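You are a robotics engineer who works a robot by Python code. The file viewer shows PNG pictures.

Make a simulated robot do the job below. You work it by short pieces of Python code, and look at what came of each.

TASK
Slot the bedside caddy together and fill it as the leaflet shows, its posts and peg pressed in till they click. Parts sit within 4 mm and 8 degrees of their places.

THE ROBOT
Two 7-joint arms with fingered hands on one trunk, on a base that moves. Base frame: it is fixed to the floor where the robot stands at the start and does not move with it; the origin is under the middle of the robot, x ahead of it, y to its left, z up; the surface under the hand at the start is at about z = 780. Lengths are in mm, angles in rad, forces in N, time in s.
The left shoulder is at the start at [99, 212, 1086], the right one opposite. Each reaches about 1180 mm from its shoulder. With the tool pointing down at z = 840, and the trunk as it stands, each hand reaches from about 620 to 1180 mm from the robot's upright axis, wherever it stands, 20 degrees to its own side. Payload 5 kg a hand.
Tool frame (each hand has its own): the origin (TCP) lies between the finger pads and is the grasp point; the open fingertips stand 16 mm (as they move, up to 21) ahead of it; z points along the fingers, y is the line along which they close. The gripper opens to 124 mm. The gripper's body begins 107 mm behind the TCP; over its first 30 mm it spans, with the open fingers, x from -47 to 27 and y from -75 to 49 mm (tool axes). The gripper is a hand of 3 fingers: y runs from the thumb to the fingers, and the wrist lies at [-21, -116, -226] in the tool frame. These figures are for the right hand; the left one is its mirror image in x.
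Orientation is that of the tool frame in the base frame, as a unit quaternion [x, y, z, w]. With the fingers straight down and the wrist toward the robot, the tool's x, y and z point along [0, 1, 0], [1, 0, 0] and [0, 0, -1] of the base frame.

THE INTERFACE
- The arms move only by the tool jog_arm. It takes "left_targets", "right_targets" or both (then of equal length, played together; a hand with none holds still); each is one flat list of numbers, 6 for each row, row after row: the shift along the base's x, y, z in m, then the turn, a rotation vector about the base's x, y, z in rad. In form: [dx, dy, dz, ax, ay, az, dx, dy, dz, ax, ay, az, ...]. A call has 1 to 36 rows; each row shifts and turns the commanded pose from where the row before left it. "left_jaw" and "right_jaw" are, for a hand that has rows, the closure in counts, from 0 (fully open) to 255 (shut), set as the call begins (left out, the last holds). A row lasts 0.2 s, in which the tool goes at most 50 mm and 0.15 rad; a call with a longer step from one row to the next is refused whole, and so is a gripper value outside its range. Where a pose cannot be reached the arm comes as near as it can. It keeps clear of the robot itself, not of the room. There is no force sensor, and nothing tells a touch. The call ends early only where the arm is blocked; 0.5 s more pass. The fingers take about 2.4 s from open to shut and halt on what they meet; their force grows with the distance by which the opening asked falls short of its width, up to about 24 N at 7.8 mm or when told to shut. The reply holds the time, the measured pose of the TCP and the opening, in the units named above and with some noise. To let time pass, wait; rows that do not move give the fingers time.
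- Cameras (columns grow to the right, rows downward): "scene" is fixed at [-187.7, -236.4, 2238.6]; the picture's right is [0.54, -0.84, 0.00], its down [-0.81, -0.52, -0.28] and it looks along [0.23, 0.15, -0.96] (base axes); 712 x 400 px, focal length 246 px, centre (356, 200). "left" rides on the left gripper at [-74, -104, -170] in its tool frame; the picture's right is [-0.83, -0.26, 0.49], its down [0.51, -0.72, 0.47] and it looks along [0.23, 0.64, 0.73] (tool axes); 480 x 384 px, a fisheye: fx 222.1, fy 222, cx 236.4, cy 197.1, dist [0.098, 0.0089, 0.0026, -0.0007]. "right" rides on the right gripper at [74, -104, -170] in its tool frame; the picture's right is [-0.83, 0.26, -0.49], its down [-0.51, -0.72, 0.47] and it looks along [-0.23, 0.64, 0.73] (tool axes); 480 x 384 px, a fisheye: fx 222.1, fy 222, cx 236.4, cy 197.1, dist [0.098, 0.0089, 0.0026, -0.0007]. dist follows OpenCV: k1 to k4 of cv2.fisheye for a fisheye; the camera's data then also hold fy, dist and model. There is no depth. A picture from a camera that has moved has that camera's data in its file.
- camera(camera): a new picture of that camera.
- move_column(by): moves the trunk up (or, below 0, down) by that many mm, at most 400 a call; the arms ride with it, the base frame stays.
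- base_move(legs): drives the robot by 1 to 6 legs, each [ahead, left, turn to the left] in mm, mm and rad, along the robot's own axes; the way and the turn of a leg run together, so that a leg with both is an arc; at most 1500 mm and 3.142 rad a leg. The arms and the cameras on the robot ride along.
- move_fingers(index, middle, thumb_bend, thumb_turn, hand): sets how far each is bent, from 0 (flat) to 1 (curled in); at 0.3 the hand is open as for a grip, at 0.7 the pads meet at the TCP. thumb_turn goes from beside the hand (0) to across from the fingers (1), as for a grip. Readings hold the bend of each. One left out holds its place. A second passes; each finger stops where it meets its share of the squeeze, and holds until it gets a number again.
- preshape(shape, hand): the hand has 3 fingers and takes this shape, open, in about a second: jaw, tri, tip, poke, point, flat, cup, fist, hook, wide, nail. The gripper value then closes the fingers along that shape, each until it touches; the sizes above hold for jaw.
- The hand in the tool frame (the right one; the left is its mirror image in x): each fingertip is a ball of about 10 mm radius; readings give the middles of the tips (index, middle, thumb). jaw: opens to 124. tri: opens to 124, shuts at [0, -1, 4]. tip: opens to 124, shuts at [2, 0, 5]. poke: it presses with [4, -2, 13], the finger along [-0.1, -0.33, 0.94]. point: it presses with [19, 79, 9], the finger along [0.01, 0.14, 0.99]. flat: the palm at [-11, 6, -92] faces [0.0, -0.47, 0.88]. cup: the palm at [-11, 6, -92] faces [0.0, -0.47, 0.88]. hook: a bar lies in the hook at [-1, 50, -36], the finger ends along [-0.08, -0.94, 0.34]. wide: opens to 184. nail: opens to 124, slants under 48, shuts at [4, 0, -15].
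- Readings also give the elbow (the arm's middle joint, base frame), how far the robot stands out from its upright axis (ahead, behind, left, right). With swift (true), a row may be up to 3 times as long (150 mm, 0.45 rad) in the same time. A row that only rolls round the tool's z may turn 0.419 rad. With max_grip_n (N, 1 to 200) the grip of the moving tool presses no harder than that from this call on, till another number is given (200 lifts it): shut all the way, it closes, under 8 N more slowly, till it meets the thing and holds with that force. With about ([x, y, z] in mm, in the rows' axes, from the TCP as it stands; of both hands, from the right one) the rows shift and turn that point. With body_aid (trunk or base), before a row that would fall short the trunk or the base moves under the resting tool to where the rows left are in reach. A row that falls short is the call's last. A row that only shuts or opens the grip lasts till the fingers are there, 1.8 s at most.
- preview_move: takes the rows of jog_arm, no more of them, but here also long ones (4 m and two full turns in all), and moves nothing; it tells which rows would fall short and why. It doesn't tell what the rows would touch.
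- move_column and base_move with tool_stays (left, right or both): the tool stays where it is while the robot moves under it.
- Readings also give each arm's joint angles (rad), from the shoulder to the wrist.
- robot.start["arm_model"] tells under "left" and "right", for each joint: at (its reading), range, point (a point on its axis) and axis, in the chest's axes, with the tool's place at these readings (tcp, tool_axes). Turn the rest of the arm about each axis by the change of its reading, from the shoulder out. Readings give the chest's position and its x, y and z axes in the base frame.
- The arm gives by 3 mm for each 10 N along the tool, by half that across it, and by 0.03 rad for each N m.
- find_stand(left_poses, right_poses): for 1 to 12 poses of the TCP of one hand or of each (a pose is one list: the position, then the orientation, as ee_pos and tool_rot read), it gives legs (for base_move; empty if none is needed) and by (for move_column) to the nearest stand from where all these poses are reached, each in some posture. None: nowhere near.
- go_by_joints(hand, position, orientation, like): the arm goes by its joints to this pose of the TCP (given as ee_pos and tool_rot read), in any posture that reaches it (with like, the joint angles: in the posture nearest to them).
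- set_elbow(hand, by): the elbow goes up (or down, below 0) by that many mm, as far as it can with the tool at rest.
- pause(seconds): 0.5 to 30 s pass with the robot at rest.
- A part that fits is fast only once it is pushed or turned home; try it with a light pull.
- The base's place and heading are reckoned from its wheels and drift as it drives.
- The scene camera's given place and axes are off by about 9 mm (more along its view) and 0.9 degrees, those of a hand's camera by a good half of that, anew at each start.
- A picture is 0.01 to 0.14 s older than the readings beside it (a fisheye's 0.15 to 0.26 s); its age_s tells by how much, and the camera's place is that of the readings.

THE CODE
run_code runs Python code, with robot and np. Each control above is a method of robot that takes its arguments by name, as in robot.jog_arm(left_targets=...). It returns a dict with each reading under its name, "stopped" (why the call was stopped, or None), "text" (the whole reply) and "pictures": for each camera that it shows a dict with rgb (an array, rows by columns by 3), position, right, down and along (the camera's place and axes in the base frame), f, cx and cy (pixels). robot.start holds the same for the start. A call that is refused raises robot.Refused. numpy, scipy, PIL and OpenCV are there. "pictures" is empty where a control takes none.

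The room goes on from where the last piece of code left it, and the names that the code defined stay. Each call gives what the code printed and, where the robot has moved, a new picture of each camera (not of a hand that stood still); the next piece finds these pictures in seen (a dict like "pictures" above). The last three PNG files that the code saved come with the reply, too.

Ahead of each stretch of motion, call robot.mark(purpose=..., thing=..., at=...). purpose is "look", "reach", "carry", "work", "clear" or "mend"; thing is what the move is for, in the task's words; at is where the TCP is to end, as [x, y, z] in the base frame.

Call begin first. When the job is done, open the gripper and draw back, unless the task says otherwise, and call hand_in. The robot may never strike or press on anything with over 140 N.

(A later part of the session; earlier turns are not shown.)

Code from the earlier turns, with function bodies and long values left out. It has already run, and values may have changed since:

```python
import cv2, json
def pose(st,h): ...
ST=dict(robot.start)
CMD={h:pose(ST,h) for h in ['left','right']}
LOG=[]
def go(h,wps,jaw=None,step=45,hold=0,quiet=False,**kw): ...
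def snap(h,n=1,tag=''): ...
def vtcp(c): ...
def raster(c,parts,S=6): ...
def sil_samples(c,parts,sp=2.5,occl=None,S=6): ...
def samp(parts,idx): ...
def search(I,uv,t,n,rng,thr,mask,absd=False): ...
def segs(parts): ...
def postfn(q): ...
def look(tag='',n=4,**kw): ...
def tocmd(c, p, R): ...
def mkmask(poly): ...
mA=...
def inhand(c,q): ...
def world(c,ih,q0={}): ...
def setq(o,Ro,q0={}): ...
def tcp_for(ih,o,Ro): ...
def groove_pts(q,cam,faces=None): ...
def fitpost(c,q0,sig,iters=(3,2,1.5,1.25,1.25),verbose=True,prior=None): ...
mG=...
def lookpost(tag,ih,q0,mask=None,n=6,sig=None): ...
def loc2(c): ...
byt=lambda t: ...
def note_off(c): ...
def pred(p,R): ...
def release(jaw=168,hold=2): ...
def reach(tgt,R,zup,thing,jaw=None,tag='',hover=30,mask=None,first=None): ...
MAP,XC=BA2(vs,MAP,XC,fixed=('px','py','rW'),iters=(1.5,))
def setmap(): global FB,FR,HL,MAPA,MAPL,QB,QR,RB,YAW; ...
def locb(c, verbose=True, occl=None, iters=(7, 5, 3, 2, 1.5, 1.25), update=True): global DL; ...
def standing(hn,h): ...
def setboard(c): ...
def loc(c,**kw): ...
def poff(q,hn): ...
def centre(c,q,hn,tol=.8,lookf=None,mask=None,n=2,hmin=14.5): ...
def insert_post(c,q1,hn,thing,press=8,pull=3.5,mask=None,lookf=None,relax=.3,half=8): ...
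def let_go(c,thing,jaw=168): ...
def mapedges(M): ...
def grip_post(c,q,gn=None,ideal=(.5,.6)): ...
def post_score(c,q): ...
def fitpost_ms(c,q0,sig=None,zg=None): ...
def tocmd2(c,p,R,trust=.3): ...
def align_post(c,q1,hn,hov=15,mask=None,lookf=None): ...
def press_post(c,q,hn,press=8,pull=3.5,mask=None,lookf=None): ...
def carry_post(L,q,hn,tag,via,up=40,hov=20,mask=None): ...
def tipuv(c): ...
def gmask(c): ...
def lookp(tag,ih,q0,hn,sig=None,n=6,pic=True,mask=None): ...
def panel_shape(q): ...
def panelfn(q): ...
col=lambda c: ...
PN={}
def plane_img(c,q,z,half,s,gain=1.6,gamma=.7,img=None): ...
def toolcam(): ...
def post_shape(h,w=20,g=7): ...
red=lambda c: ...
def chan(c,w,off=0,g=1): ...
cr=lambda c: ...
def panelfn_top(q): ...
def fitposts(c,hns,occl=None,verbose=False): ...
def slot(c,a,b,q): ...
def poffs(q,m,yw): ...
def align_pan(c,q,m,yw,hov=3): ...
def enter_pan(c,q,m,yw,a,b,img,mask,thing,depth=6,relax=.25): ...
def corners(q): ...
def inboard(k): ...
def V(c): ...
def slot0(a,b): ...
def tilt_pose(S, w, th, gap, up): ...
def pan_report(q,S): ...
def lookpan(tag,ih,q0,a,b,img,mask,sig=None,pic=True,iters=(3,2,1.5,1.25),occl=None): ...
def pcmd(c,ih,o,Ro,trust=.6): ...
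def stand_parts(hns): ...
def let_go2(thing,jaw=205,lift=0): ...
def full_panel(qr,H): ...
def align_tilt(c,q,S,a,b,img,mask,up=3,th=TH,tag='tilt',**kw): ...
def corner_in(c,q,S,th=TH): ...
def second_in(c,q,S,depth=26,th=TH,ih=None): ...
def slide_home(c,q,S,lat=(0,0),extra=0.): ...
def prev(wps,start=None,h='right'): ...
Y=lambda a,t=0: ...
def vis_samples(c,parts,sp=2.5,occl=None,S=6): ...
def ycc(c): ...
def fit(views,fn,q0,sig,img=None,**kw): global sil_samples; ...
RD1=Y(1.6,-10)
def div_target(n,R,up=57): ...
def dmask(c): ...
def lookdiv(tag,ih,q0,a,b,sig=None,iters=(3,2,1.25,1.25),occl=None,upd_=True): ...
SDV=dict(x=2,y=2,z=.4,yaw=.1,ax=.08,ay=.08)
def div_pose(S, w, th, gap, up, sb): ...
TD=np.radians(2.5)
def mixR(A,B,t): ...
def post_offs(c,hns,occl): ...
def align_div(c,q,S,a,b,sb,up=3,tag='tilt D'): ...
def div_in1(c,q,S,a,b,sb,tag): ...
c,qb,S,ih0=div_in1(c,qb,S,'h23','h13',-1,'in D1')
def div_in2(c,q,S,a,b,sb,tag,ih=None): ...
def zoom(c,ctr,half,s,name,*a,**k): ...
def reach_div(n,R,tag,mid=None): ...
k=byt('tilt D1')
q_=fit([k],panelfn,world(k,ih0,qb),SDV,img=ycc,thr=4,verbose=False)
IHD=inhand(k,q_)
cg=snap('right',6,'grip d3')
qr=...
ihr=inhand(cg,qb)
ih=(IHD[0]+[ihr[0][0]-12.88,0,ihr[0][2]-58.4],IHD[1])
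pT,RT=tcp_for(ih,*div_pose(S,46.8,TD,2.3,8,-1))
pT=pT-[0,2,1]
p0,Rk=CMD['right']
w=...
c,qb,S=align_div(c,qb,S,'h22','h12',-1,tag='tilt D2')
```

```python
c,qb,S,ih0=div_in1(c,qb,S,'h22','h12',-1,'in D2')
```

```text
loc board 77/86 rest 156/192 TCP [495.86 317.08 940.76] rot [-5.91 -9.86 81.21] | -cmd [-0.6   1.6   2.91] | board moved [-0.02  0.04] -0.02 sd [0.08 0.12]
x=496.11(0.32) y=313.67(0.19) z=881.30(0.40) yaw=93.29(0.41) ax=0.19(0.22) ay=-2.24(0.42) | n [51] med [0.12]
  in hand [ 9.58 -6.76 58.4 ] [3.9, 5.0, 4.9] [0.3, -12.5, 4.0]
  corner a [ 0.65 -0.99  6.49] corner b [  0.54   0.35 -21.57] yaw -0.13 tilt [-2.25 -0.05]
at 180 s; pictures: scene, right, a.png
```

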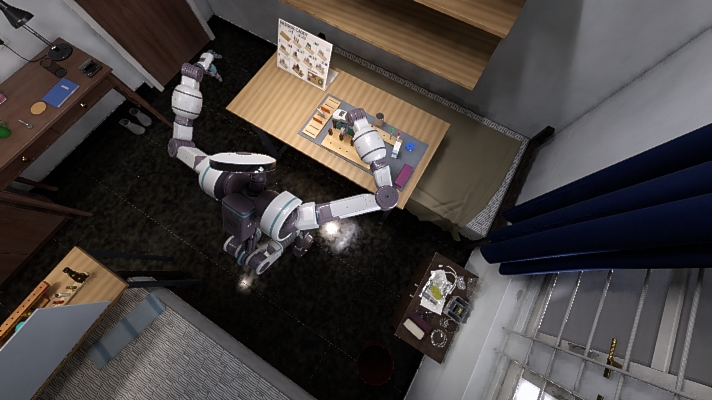

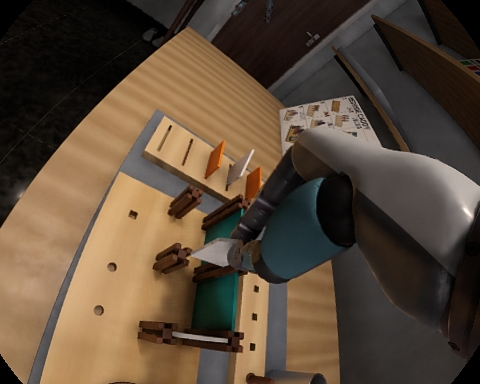

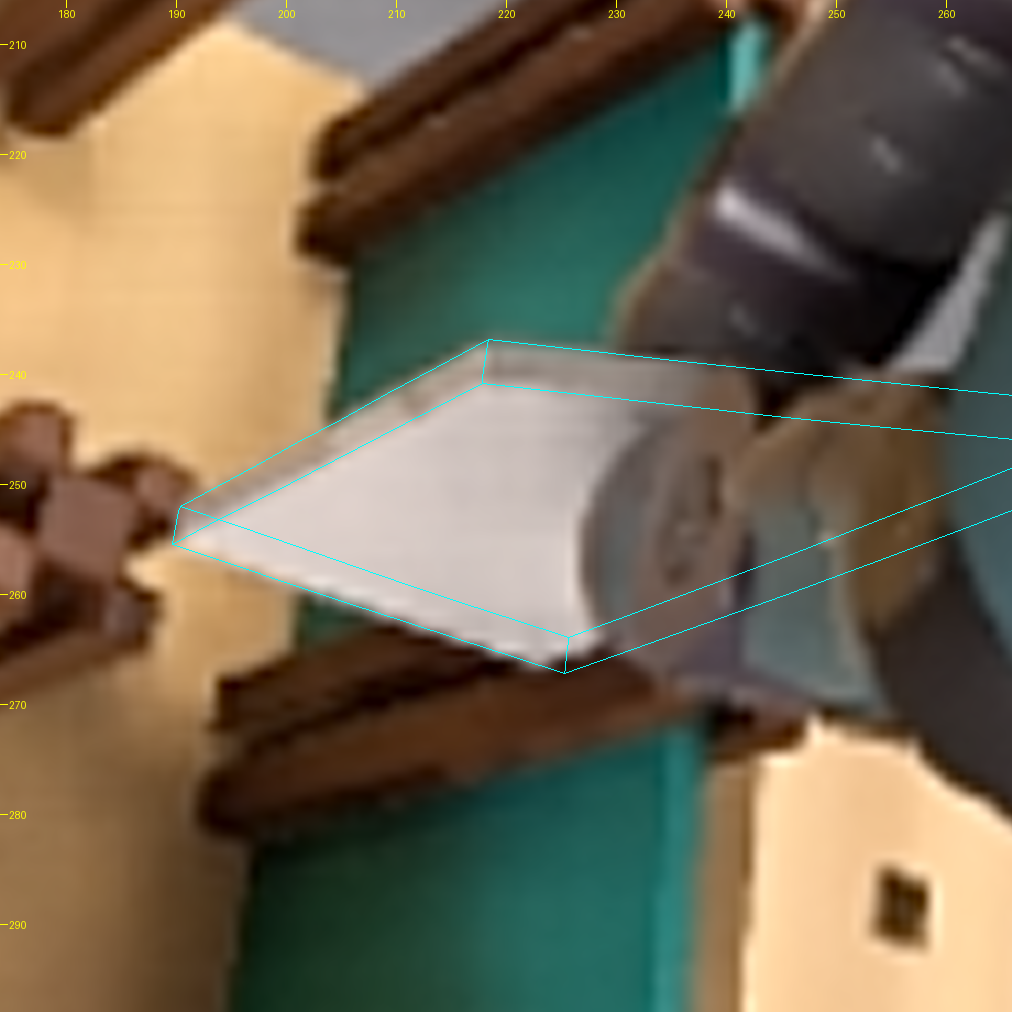

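```python
c,qb,S=div_in2(c,qb,S,'h22','h12',-1,'in2 D2')
```

```text
loc board 76/86 rest 119/167 TCP [497.41 316.5  913.4 ] rot [-4.91 -8.47 81.21] | -cmd [-1.1   1.2   4.61] | board moved [-0.01  0.03] -0.01 sd [0.08 0.13]
x=498.38(0.98) y=313.37(0.47) z=854.26(0.96) yaw=96.38(1.00) ax=-1.69(0.39) ay=1.59(1.17) | n [24] med [0.11]
  in hand [ 7.29 -5.99 58.47] [3.9, 5.0, 4.9] [0.3, -12.5, 4.0]
  corner a [ -1.07  -3.26 -18.9 ] corner b [  1.33  -1.88 -50.25] yaw 2.97 tilt [1.69 1.59]
at 182 s; pictures: scene, right, a.png
```

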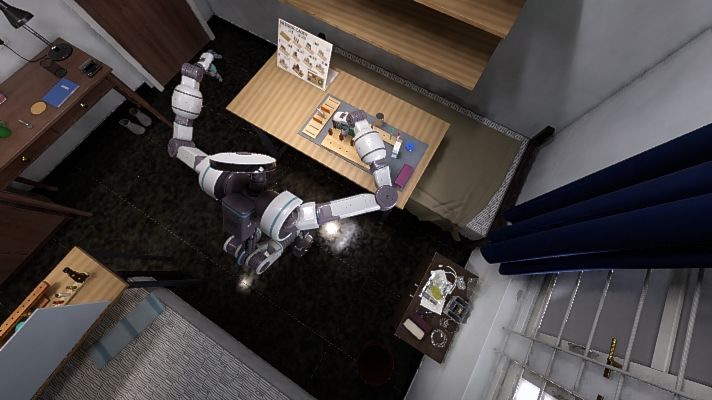

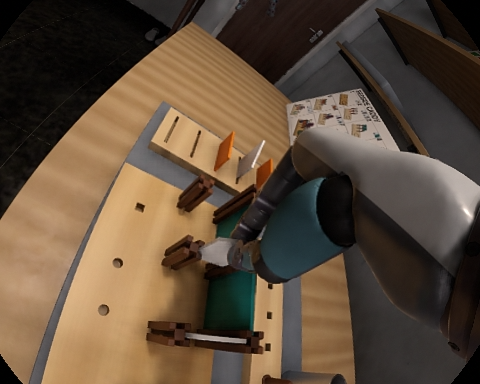

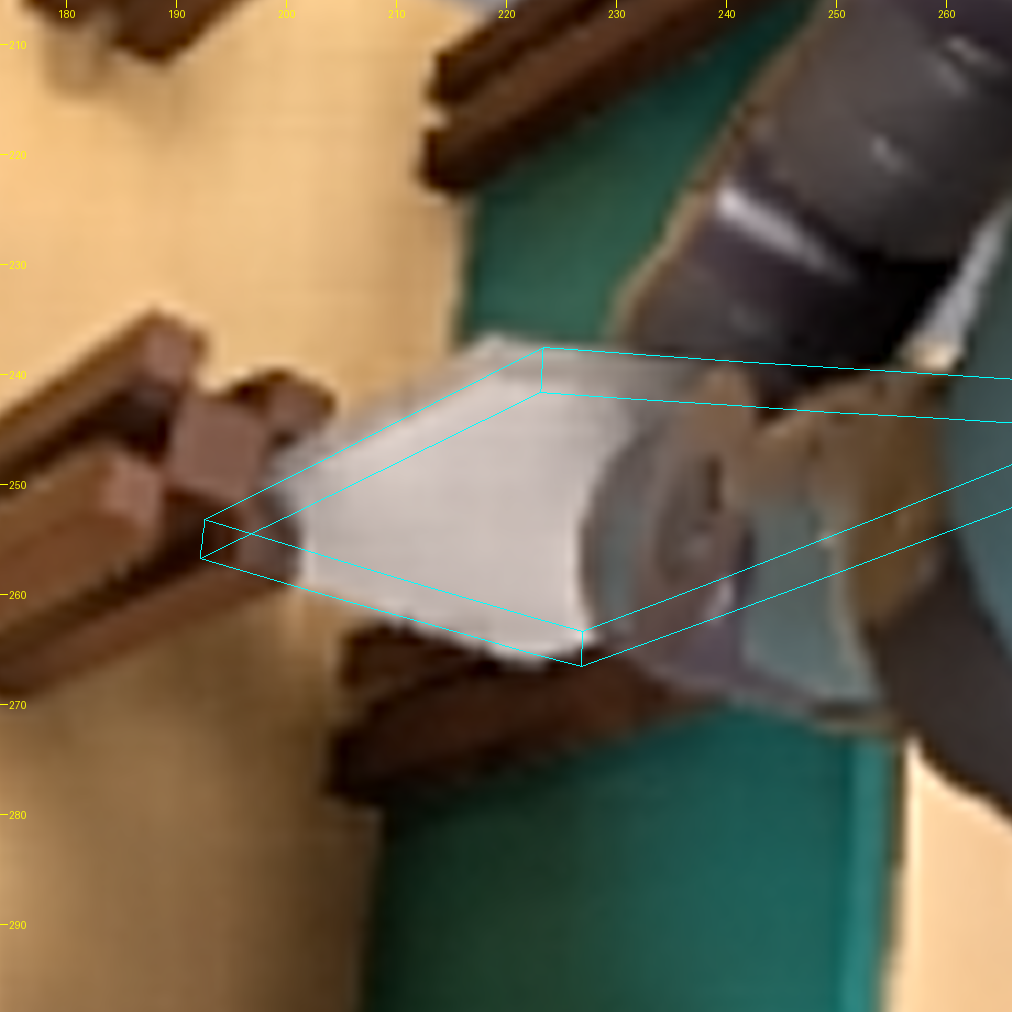

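```python
qb=world(c,ih0,qb); pan_report(qb,S); print(qb)
print(pose(ST,'right')[0]-CMD['right'][0])
zoom(V(c),(228,252),40,13,'a.png',1.3,.8,segs=segs(panelfn(qb)))
for t in ['home D1','in D1','hover D1']:
    k=byt(t); print(t,vtcp(k)[0]-k['cmd'][0],k['p']-k['cmd'][0])
print([l['tag'] for l in LOG[-14:]])
```

```text
corner a [ -0.1   -0.75 -20.19] corner b [ -0.21   0.56 -49.54] yaw -0.14 tilt [-0.67 -0.18]
{'x': np.float64(495.9276274575968), 'y': np.float64(312.93651877652894), 'z': np.float64(853.9739532058577), 'yaw': np.float64(1.6279619309559865), 'ax': np.float64(0.003892534308587299), 'ay': np.float64(-0.011484446677661313), 't': 4, 'w': 46.8, 'hl': 55.0, 'hr': 85.0}
[-3.21 -0.3   1.52]
Traceback (most recent call last):
  File "code98", line 5, in <module>
    k=byt(t); print(t,vtcp(k)[0]-k['cmd'][0],k['p']-k['cmd'][0])
                                             ~^^^^^
KeyError: 'p'
at 182 s; pictures: a.png
```

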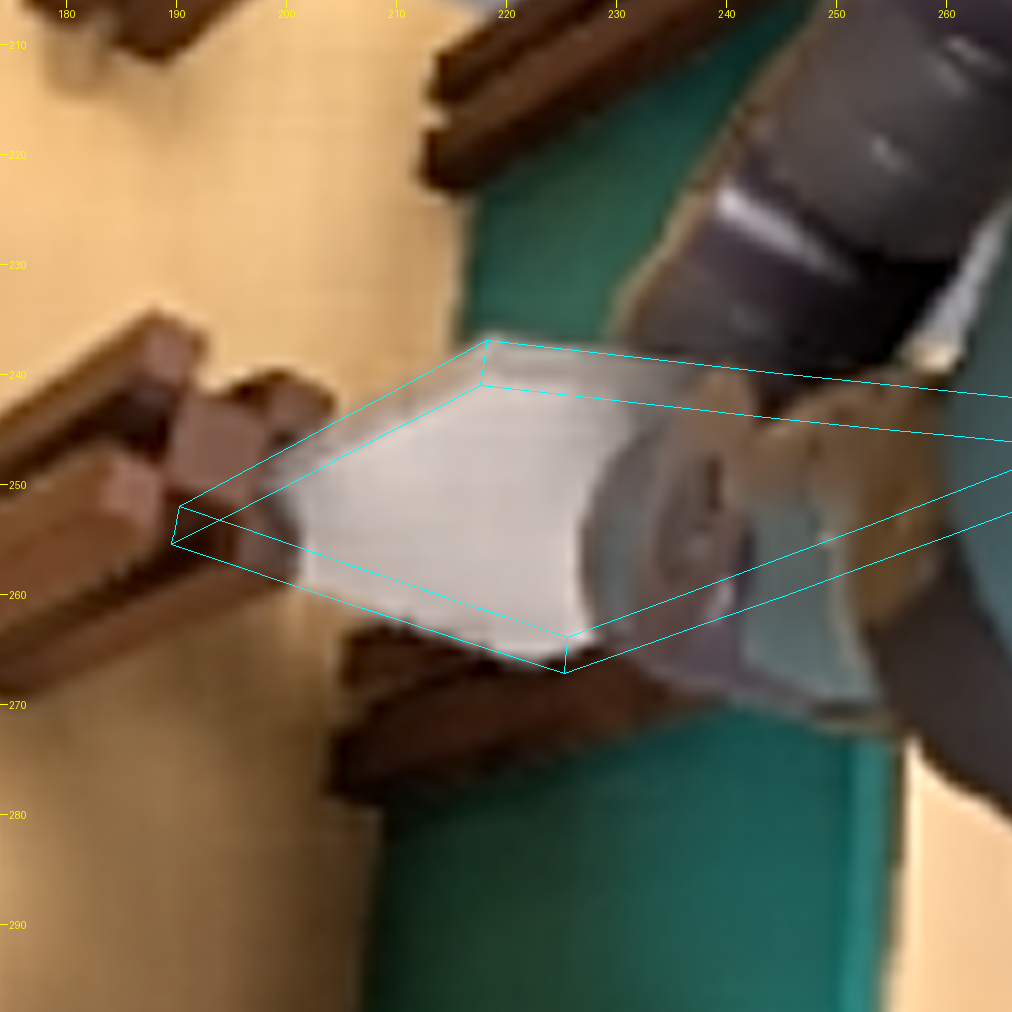

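```python
slide_home(c,qb,S,extra=0.5)
c=snap('right',6,'home D2'); c['cmd']=CMD['right']; c['mask']=mG; locb(c,iters=(4,3,2,1.5,1.25),update=False)
qb=world(c,ih0,qb); pan_report(qb,S); print(qb['z']-MAP['bz'], pose(ST,'right')[0]-CMD['right'][0])
zoom(V(c),(228,252),40,13,'a.png',1.3,.8,segs=segs(panelfn(qb)))
```

```text
loc board 75/80 rest 110/133 TCP [496.74 315.9  873.78] rot [-4.73 -8.23 81.24] | -cmd [-1.77  0.6   5.99] | board moved [-0.08 -0.14] -0.03 sd [0.07 0.14]
  corner a [ -0.67   0.23 -59.68] corner b [ -0.77   1.53 -89.26] yaw -0.12 tilt [-0.4  -0.18]
0.8806258711582586 [-2.61 -0.8   5.8 ]
at 184 s; pictures: scene, right, a.png
```

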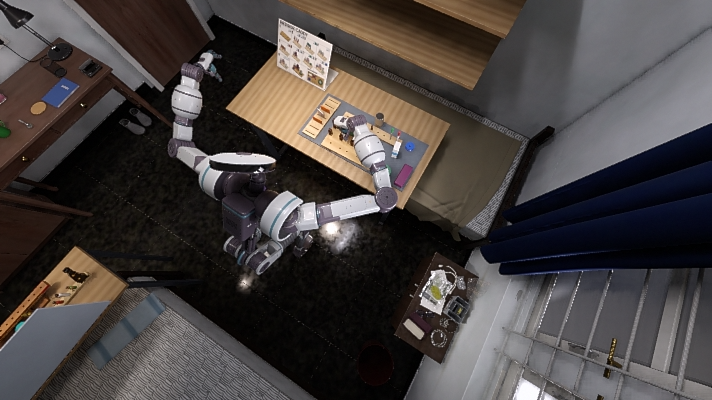

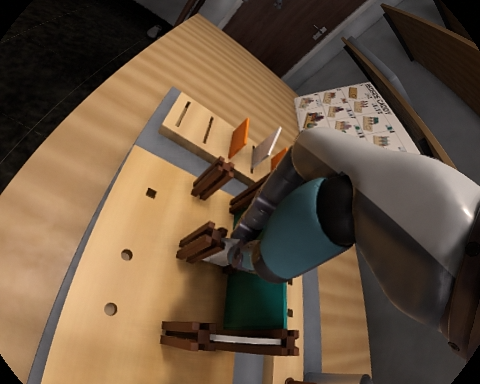

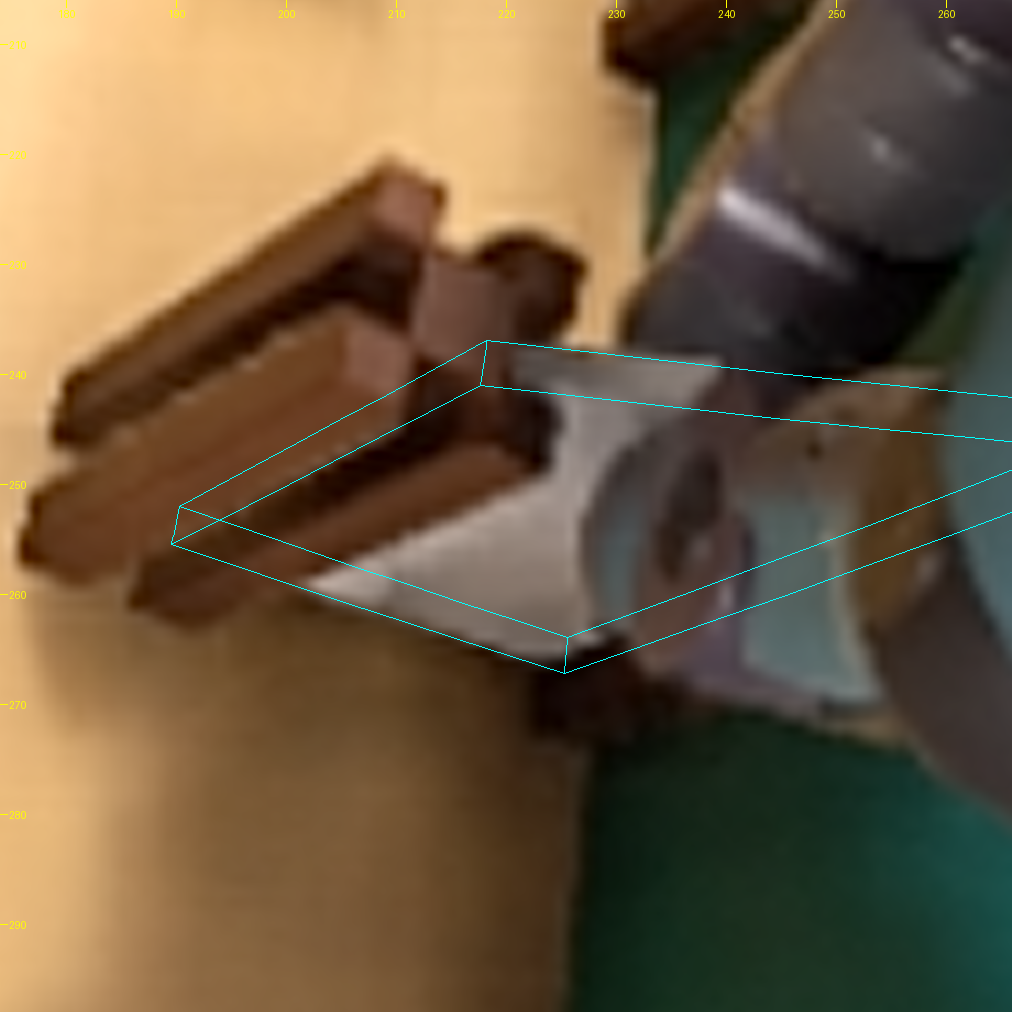

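```python
RD2=Y(181.6,-10); tgt=div_target('d2',RD2); print(tgt, div_target('d3',RD1)); p0,Rk=CMD['right']
prev([(p0+[-4,0,62],Rk),(tgt+[0,0,72],RD2),(tgt,RD2)])
print(ST['right_joints'] if 'right_joints' in ST else [k for k in ST])
print([ (j['range']) for j in robot.start['arm_model']['right']['joints']] if 'joints' in robot.start['arm_model']['right'] else robot.start['arm_model']['right'])
```

```text
[542.38 523.41 856.31] [688.68 528.78 856.31]
['stopped', 'text', 't', 'left_ee_pos', 'left_tool_rot', 'left_opening', 'left_shape', 'left_bend', 'left_fingertips', 'left_joint angles', 'left_elbow', 'right_ee_pos', 'right_tool_rot', 'right_opening', 'right_shape', 'right_bend', 'right_fingertips', 'right_joint angles', 'right_elbow', 'trunk travel left (down, up)', 'robot x, y, heading', 'stands out', 'chest position', 'chest axes', 'pictures', 'arm_model', "left joints allow a turn about the tool's z of", "right joints allow a turn about the tool's z of"]
{'at': [2.15775, 0.60161, -0.94021, 2.15129, 1.17565, -2.0101, 1.28055], 'range': [[-1.15192, 2.96706], [-0.40143, 2.56563], [-2.56563, 2.56563], [0.03491, 2.51327], [-2.86234, 2.86234], [-2.00713, 2.00713], [-3.00197, 3.00197]], 'point': [[20.0, -128.0, 0.0], [20.0, -211.7, 0.0], [118.5, -293.0, 65.5], [350.3, -458.6, 245.1], [325.2, -339.9, 326.0], [225.8, -79.5, 437.7], [278.4, -79.5, 421.7]], 'axis': [[0.0, -1.0, 0.0], [0.5538, 0.0, -0.8327], [0.6865, -0.5659, 0.4566], [-0.7251, -0.4861, 0.4878], [-0.3312, 0.8672, 0.3718], [0.2781, -0.2868, 0.9167], [0.9569, -0.0004, -0.2904]], 'slides': [False, False, False, False, False, False, False], 'tcp': [452.2, -58.2, 323.8], 'tool_axes': [[0.0005, 1.0, 0.0005], [0.8078, -0.0007, 0.5895], [0.5895, 0.0001, -0.8078]]}
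at 184 s; pictures: scene
```

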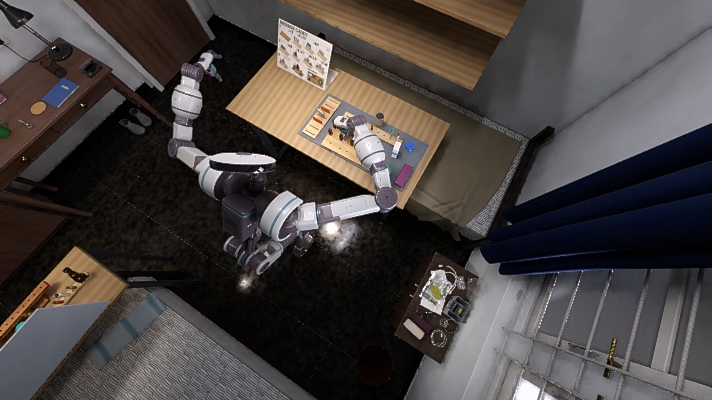

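```python
print(ST['right_joint angles'], ST["right joints allow a turn about the tool's z of"], ST['chest position'], ST['right_elbow'])
print(prev([(p0+[-4,0,62],Rk),(tgt+[0,0,72],RD2),(tgt,RD2)]))
RD3=Y(1.6,10); tg3=div_target('d2',RD3)
print(prev([(p0+[-4,0,62],Rk),(tg3+[0,0,72],RD3),(tg3,RD3),(tg3+[0,0,110],RD3),([490,392,965],Y(-80,10)),([490,392,875],Y(-80,10))]))
```

```text
[2.101, 0.852, -1.421, 1.833, 1.738, -0.979, -0.55] [3.142, -2.793] [-167.9, 392.4, 1097.0] [188.4, -154.3, 1055.5]
['every row is in reach']
['every row is in reach']
at 184 s; pictures: scene
```

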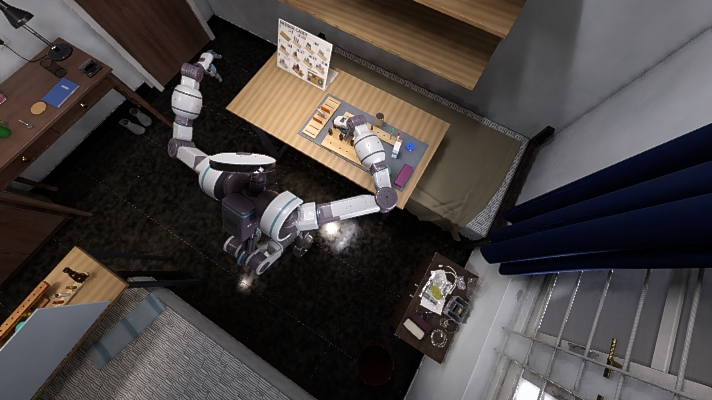

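```python
sc=snap('scene',3,'sc D2')
im=cv2.resize(sc['rgb'][0:130,250:380],None,fx=7,fy=7,interpolation=cv2.INTER_CUBIC); cv2.imwrite('a.png',im[...,::-1])
k=byt('tilt D2'); im=cv2.resize(k['rgb'][70:200,250:380],None,fx=7,fy=7,interpolation=cv2.INTER_CUBIC); cv2.imwrite('b.png',im[...,::-1])
```

```text
at 184 s; pictures: a.png, b.png
```

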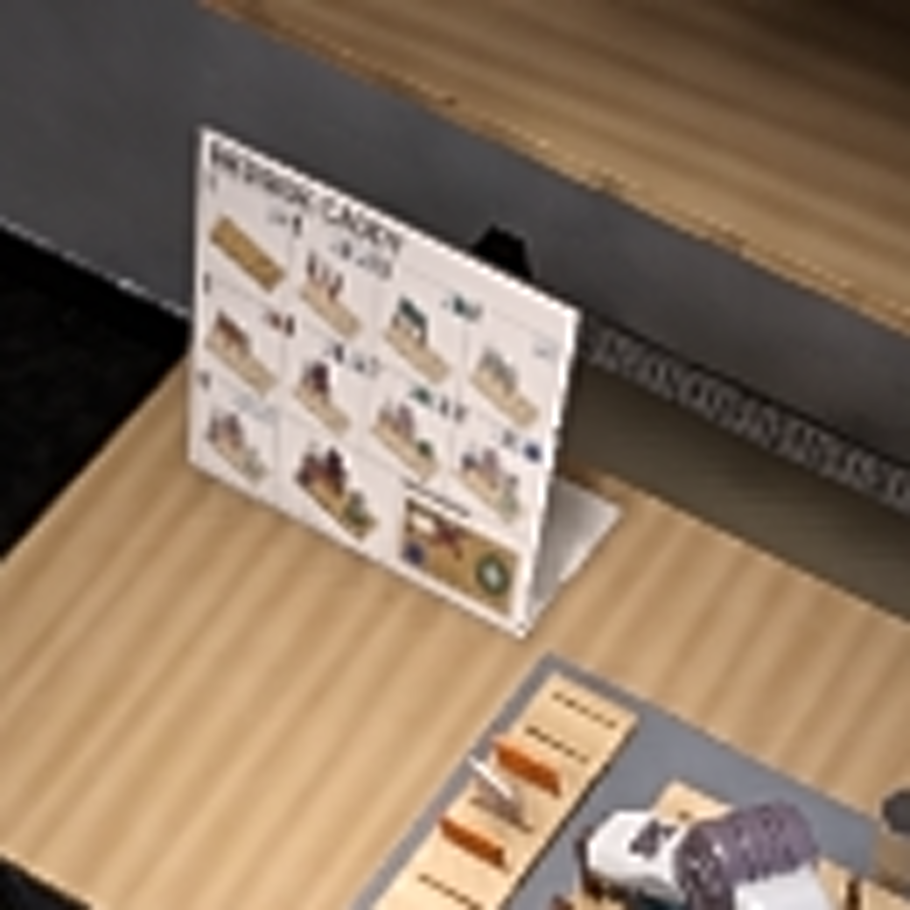

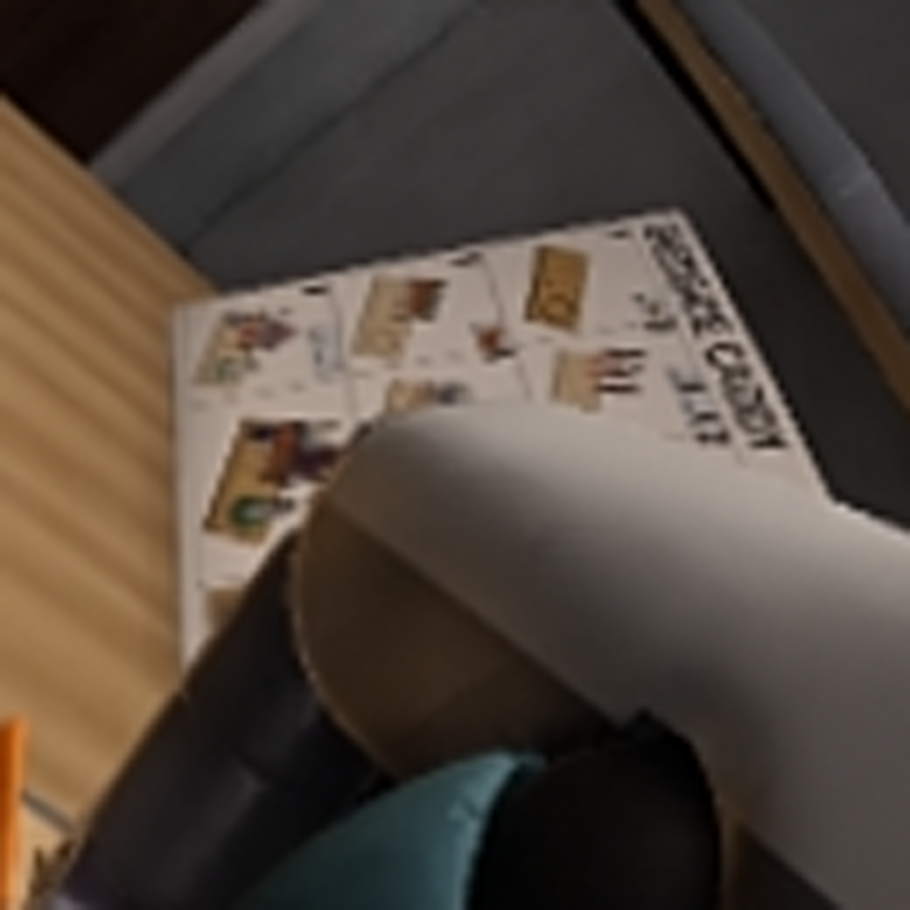

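```python
let_go2('divider',205)
n='d2'; R=RD2
tgt=div_target(n,R); robot.mark(purpose='reach',thing='divider',at=list(map(float,tgt)))
p0,Rk=CMD['right']; pc=tgt-[0,0,1]; up=p0+[-4,0,66]
go('right',[(p0+[-1,0,28],None,14),(up,None,38),(pc+(up-pc)*[.06,.06,0]+[0,0,80],R),(pc+[0,0,50],R,20)],hold=2,quiet=True)
c=snap('right',6,'over d2'); c['cmd']=CMD['right']; c['mask']=mA; loc(c)
q=fit([c],panelfn,PN[n],dict(x=1,y=1.5,ay=.05),img=ycc,thr=4); print('off',vtcp(c)[0]-div_target(n,R))
zoom(V(c),(215,250),60,8,'a.png',1.2,.8,segs=segs(panelfn(q)))
```

```text
loc board 90/101 rest 110/125 TCP [541.72 525.77 905.19] rot [  -1.51   15.63 -177.53] | -cmd [-0.65  2.35 -0.12] | board moved [ 1.49 -0.52] 0.05 sd [0.14 0.09]
x=544.40(0.21) y=526.66(0.17) ay=-0.99(0.24) | n [40] med [0.17]
off [-0.65  2.35 48.88]
at 191 s; pictures: scene, right, a.png
```

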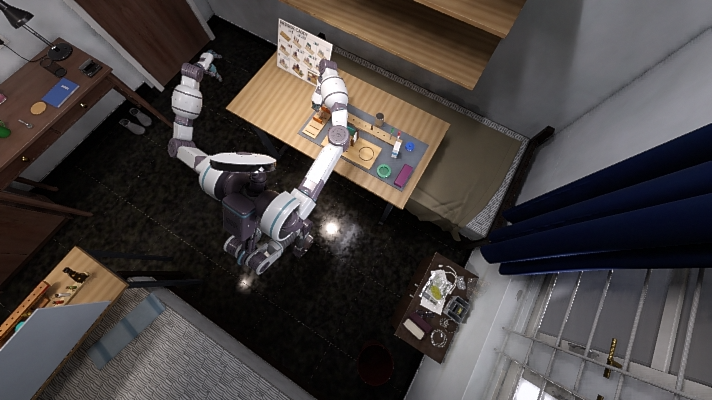

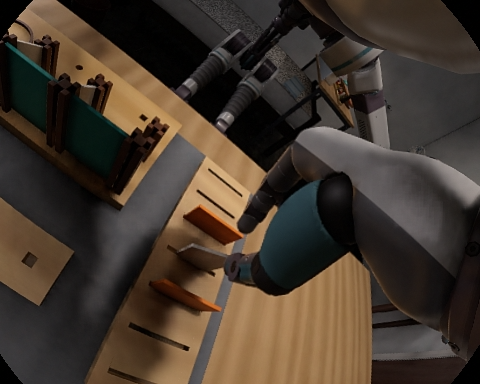

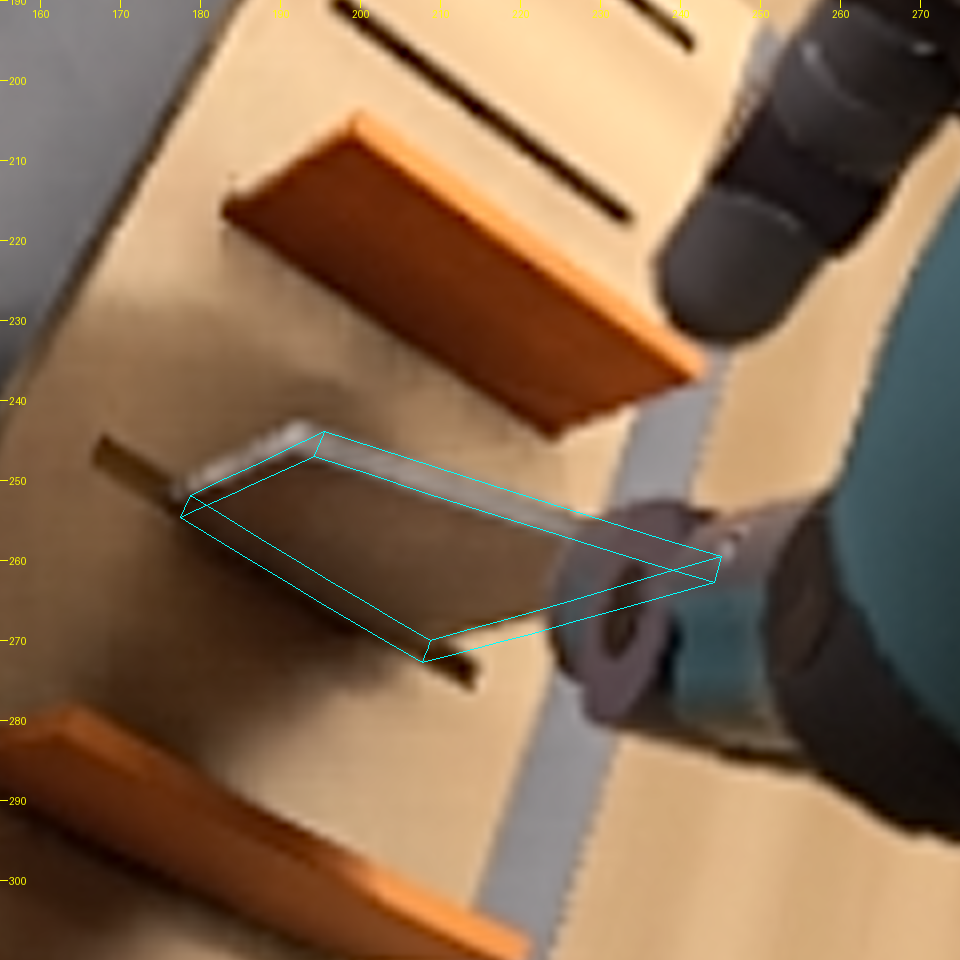

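```python
q=PN['d2']; PN['d2']=dict(q,yaw=q['yaw']+np.pi,hl=41.2,hr=71.2,w=46.8)
zoom(V(c),(215,250),60,8,'b.png',1.2,.8,segs=segs(panelfn(PN['d2'])))
pc2=tgt-[-.5,2,0]
go('right',[(pc2+[0,0,30],R,20),(pc2,R,12)],hold=2,quiet=True)
c=snap('right',6,'at d2'); c['cmd']=CMD['right']; c['mask']=mA; loc(c)
print('off',vtcp(c)[0]-tgt)
zoom(V(c),(235,250),50,10,'a.png',1.4,.7,segs=segs(panelfn(PN['d2'])))
```

```text
loc board 63/72 rest 85/105 TCP [542.62 522.28 856.76] rot [  -1.33   15.59 -177.55] | -cmd [-0.26  0.87  0.45] | board moved [ 1.61 -0.55] 0.05 sd [0.15 0.08]
off [ 0.24 -1.13  0.45]
at 192 s; pictures: scene, right, b.png, a.png
```

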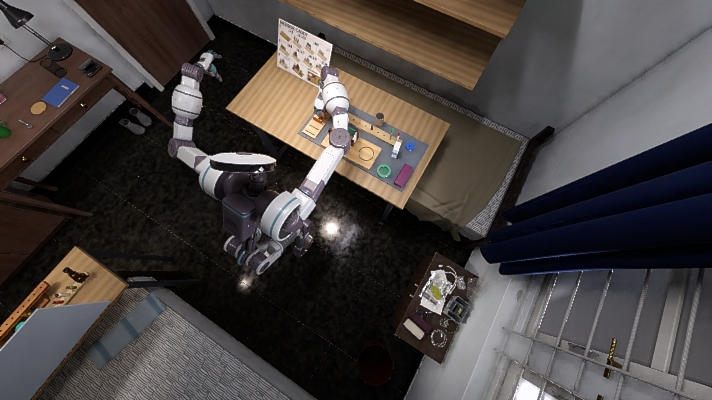

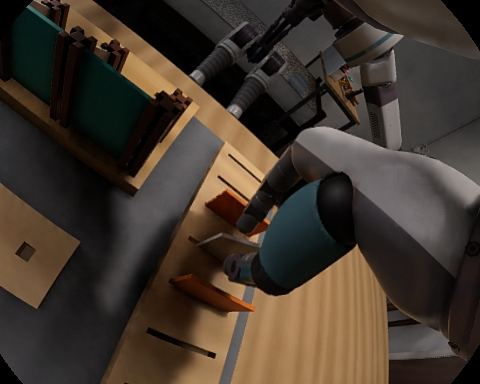

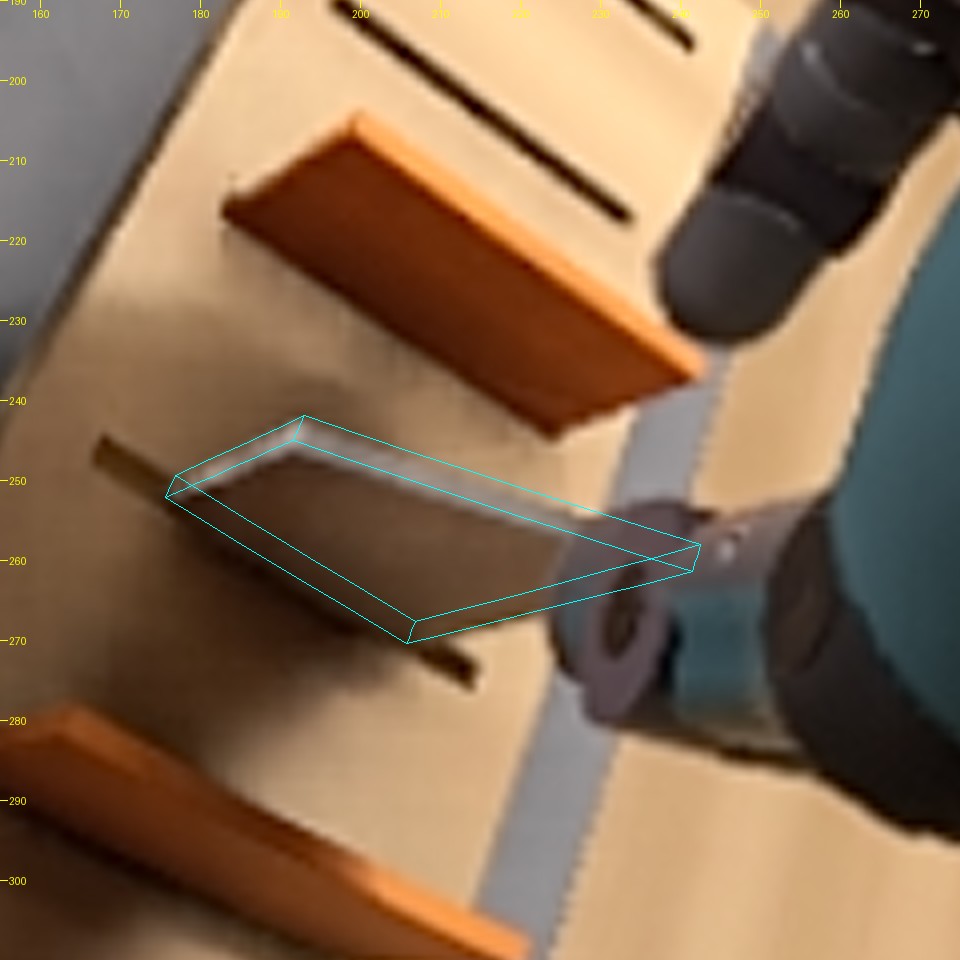

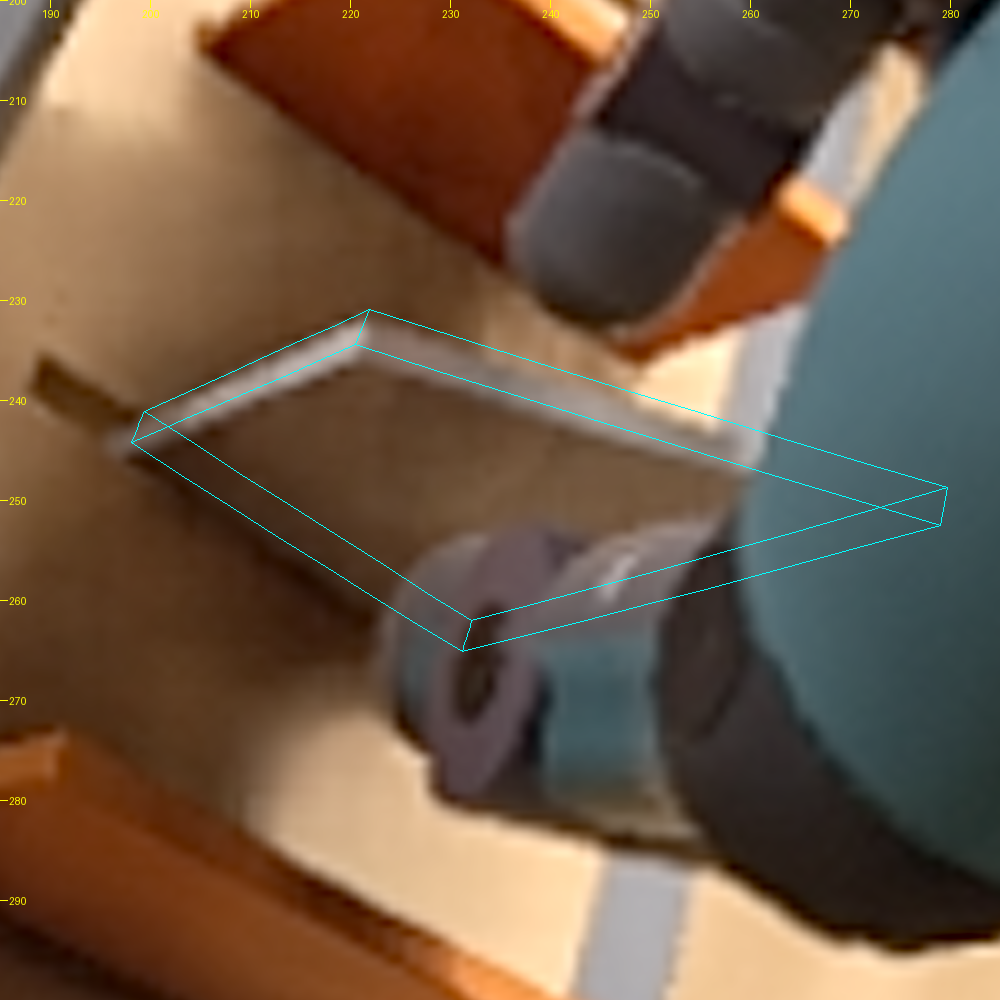

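```python
go('right',[],jaw=255,hold=1,max_grip_n=10,quiet=True); print(ST['right_opening'],ST['right_fingertips'])
S=slot0('h21','h11'); o,Ro=div_pose(S,46.8,TD,2.3,11,-1); pT,RT=tcp_for(ih0,o,Ro); pT=pT-[0,1.3,.5]
robot.mark(purpose='carry',thing='divider',at=list(map(float,pT-[0,0,100])))
p0,Rk=CMD['right']
go('right',[(p0+[0,0,18],None,9),(p0+[0,0,60],None,25),(p0+(pT-p0)*[.35,.35,0]+[0,0,pT[2]+8-p0[2]],mixR(Rk,RT,.4),30),(pT+[0,0,6],RT,30),(pT,RT,4)],hold=2,quiet=True)
c,qb,S=lookdiv('hover D3',ih0,qb,'h21','h11',iters=(6,4,3,2,1.25,1.25),upd_=True)
```

```text
0.5 [[4.1, 6.3, 5.8], [-13.3, -5.4, -58.9], [-0.1, -12.9, 3.0]]
loc board 62/65 rest 167/198 TCP [489.77 399.44 973.33] rot [-6.02 -9.85 81.67] | -cmd [0.89 2.25 0.63] | board moved [ 1.25 -0.49] 0.18 sd [0.2  0.12]
x=490.54(0.33) y=392.58(0.19) z=913.79(0.39) yaw=91.93(0.27) ax=-3.93(0.20) ay=-1.02(0.38) | n [49] med [0.08]
  in hand [ 8.7  -9.99 58.46] [4.4, 5.8, 5.2] [-0.5, -12.0, 2.6]
  corner a [-1.22  0.59 39.53] corner b [-2.55  1.92 10.36] yaw -1.66 tilt [-0.78  3.99]
at 198 s; pictures: scene, right, a.png
```

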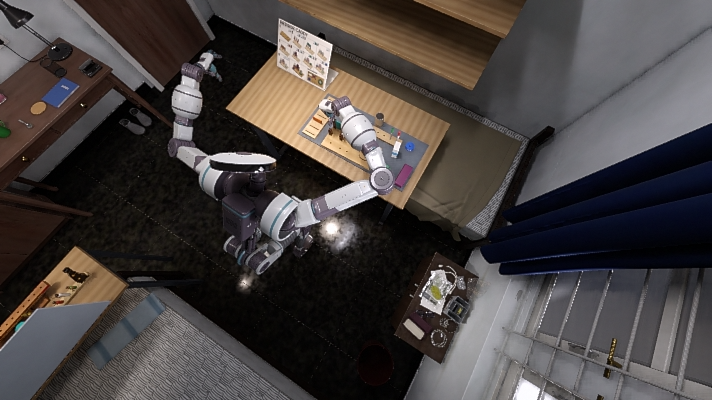

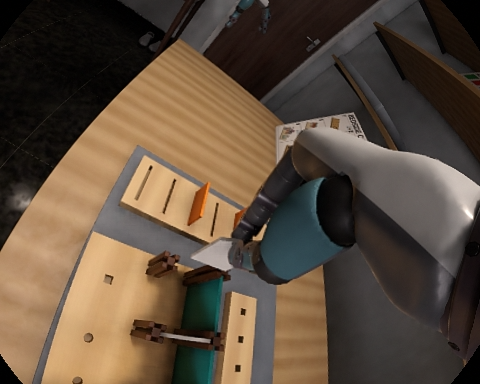

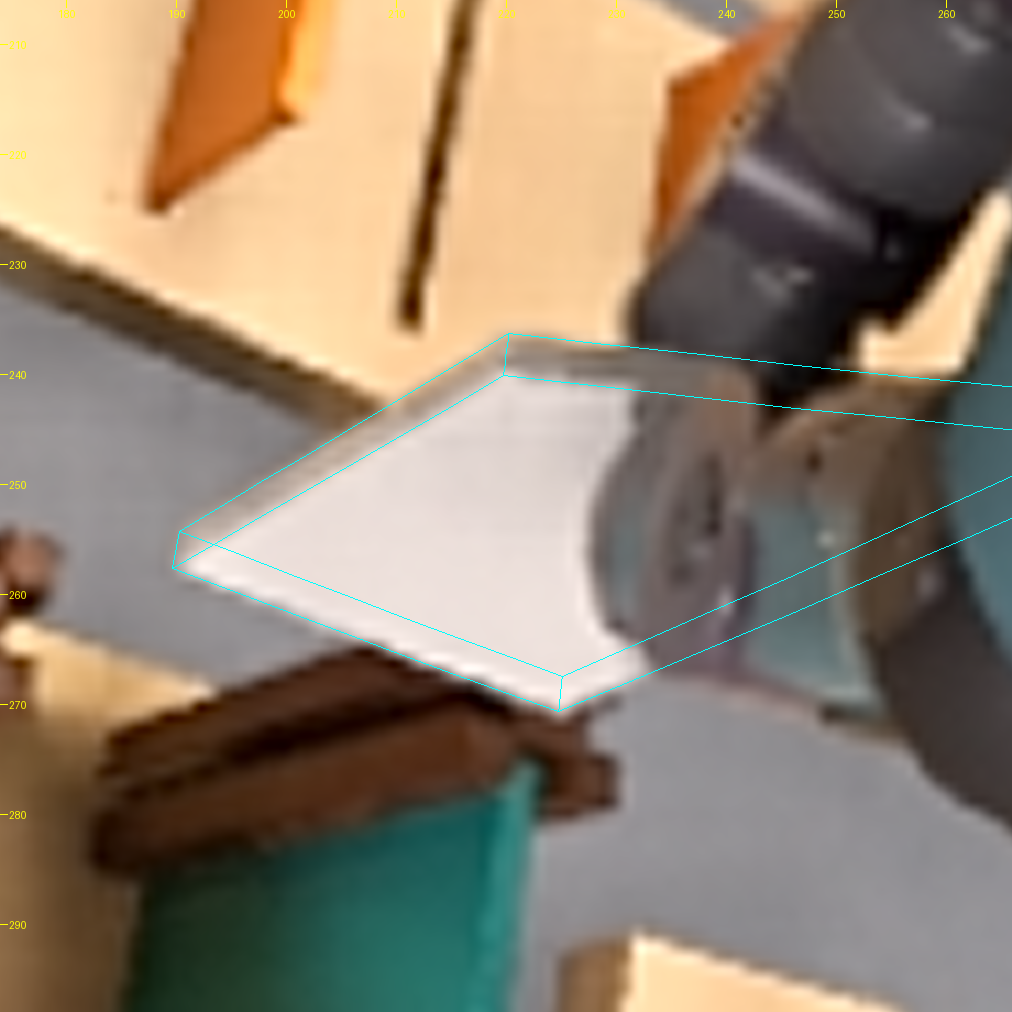

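```python
c,qb,S=align_div(c,qb,S,'h21','h11',-1,tag='tilt D3')
```

```text
loc board 53/59 rest 141/187 TCP [487.2  397.88 966.51] rot [ -3.79 -14.31  82.52] | -cmd [-0.08  2.22  1.16] | board moved [-1.15  0.09] -0.13 sd [0.15 0.12]
x=490.05(0.33) y=395.35(0.23) z=906.67(0.39) yaw=92.90(0.25) ax=0.18(0.22) ay=-2.94(0.38) | n [49] med [0.1]
  in hand [ 8.56 -9.96 58.5 ] [4.4, 5.8, 5.2] [-0.5, -12.0, 2.6]
  corner a [ 1.06  0.12 31.58] corner b [0.6  1.48 4.09] yaw -0.56 tilt [-2.94 -0.  ]
at 200 s; pictures: scene, right, a.png
```

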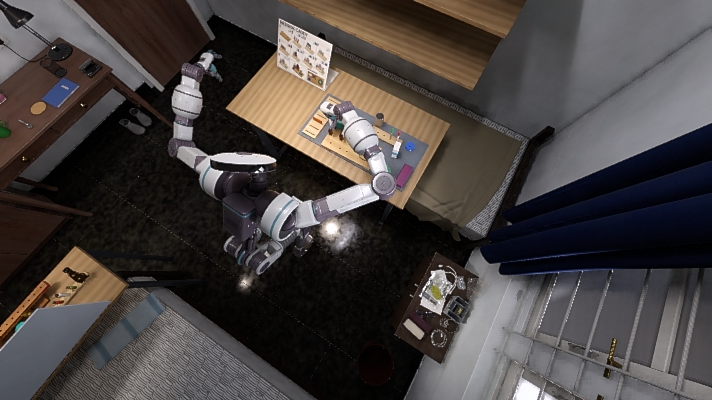

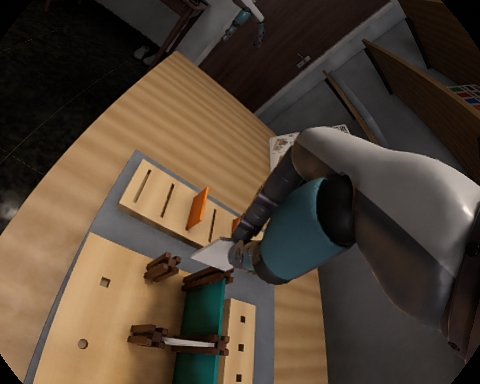

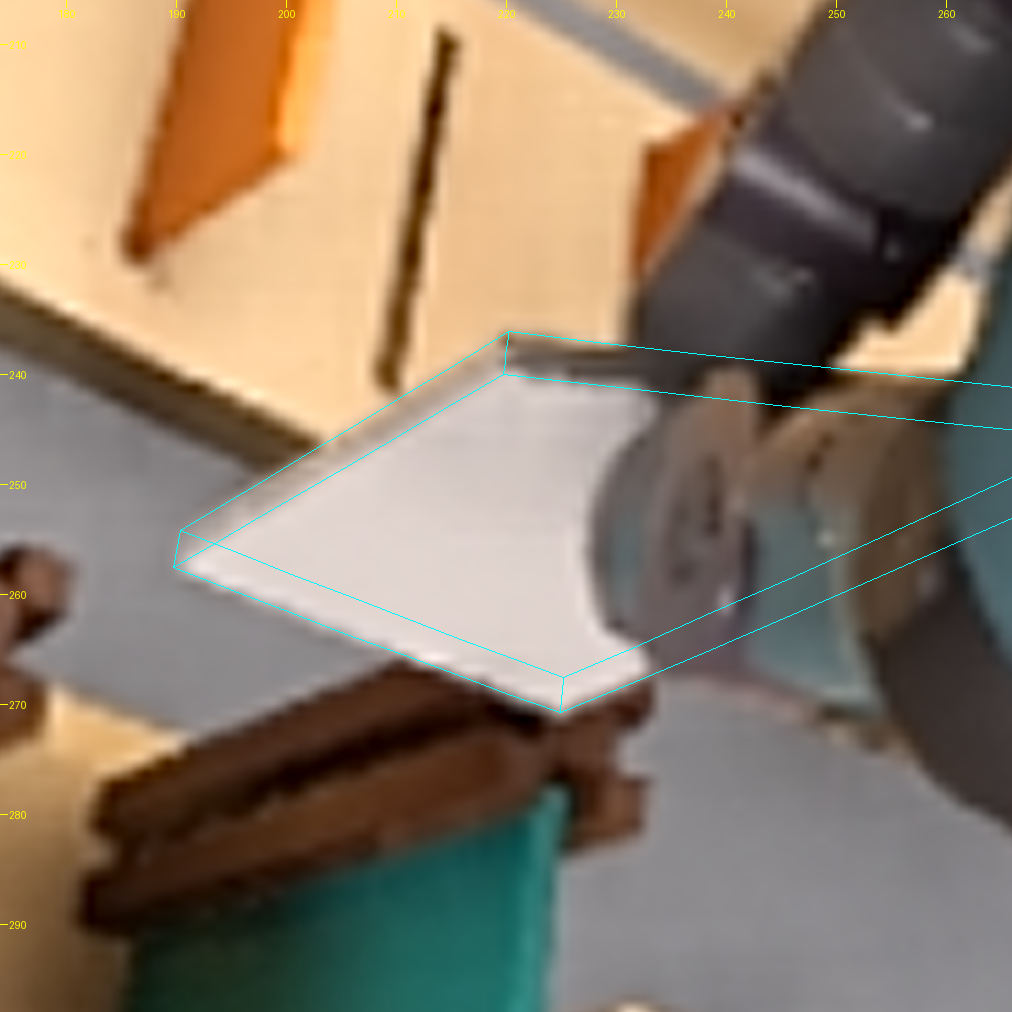

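```python
zoom(V(c),(195,275),55,9,'a.png',1.5,.7,segs=segs(stand_parts(['h11','h21']))+segs(panelfn(qb)))
locb(c,update=False)
```

```text
loc board 53/59 rest 141/187 TCP [487.19 397.87 966.51] rot [ -3.79 -14.31  82.52] | -cmd [-0.09  2.21  1.16] | board moved [-0.01 -0.  ] -0.0 sd [0.15 0.12]
at 200 s; pictures: a.png
```

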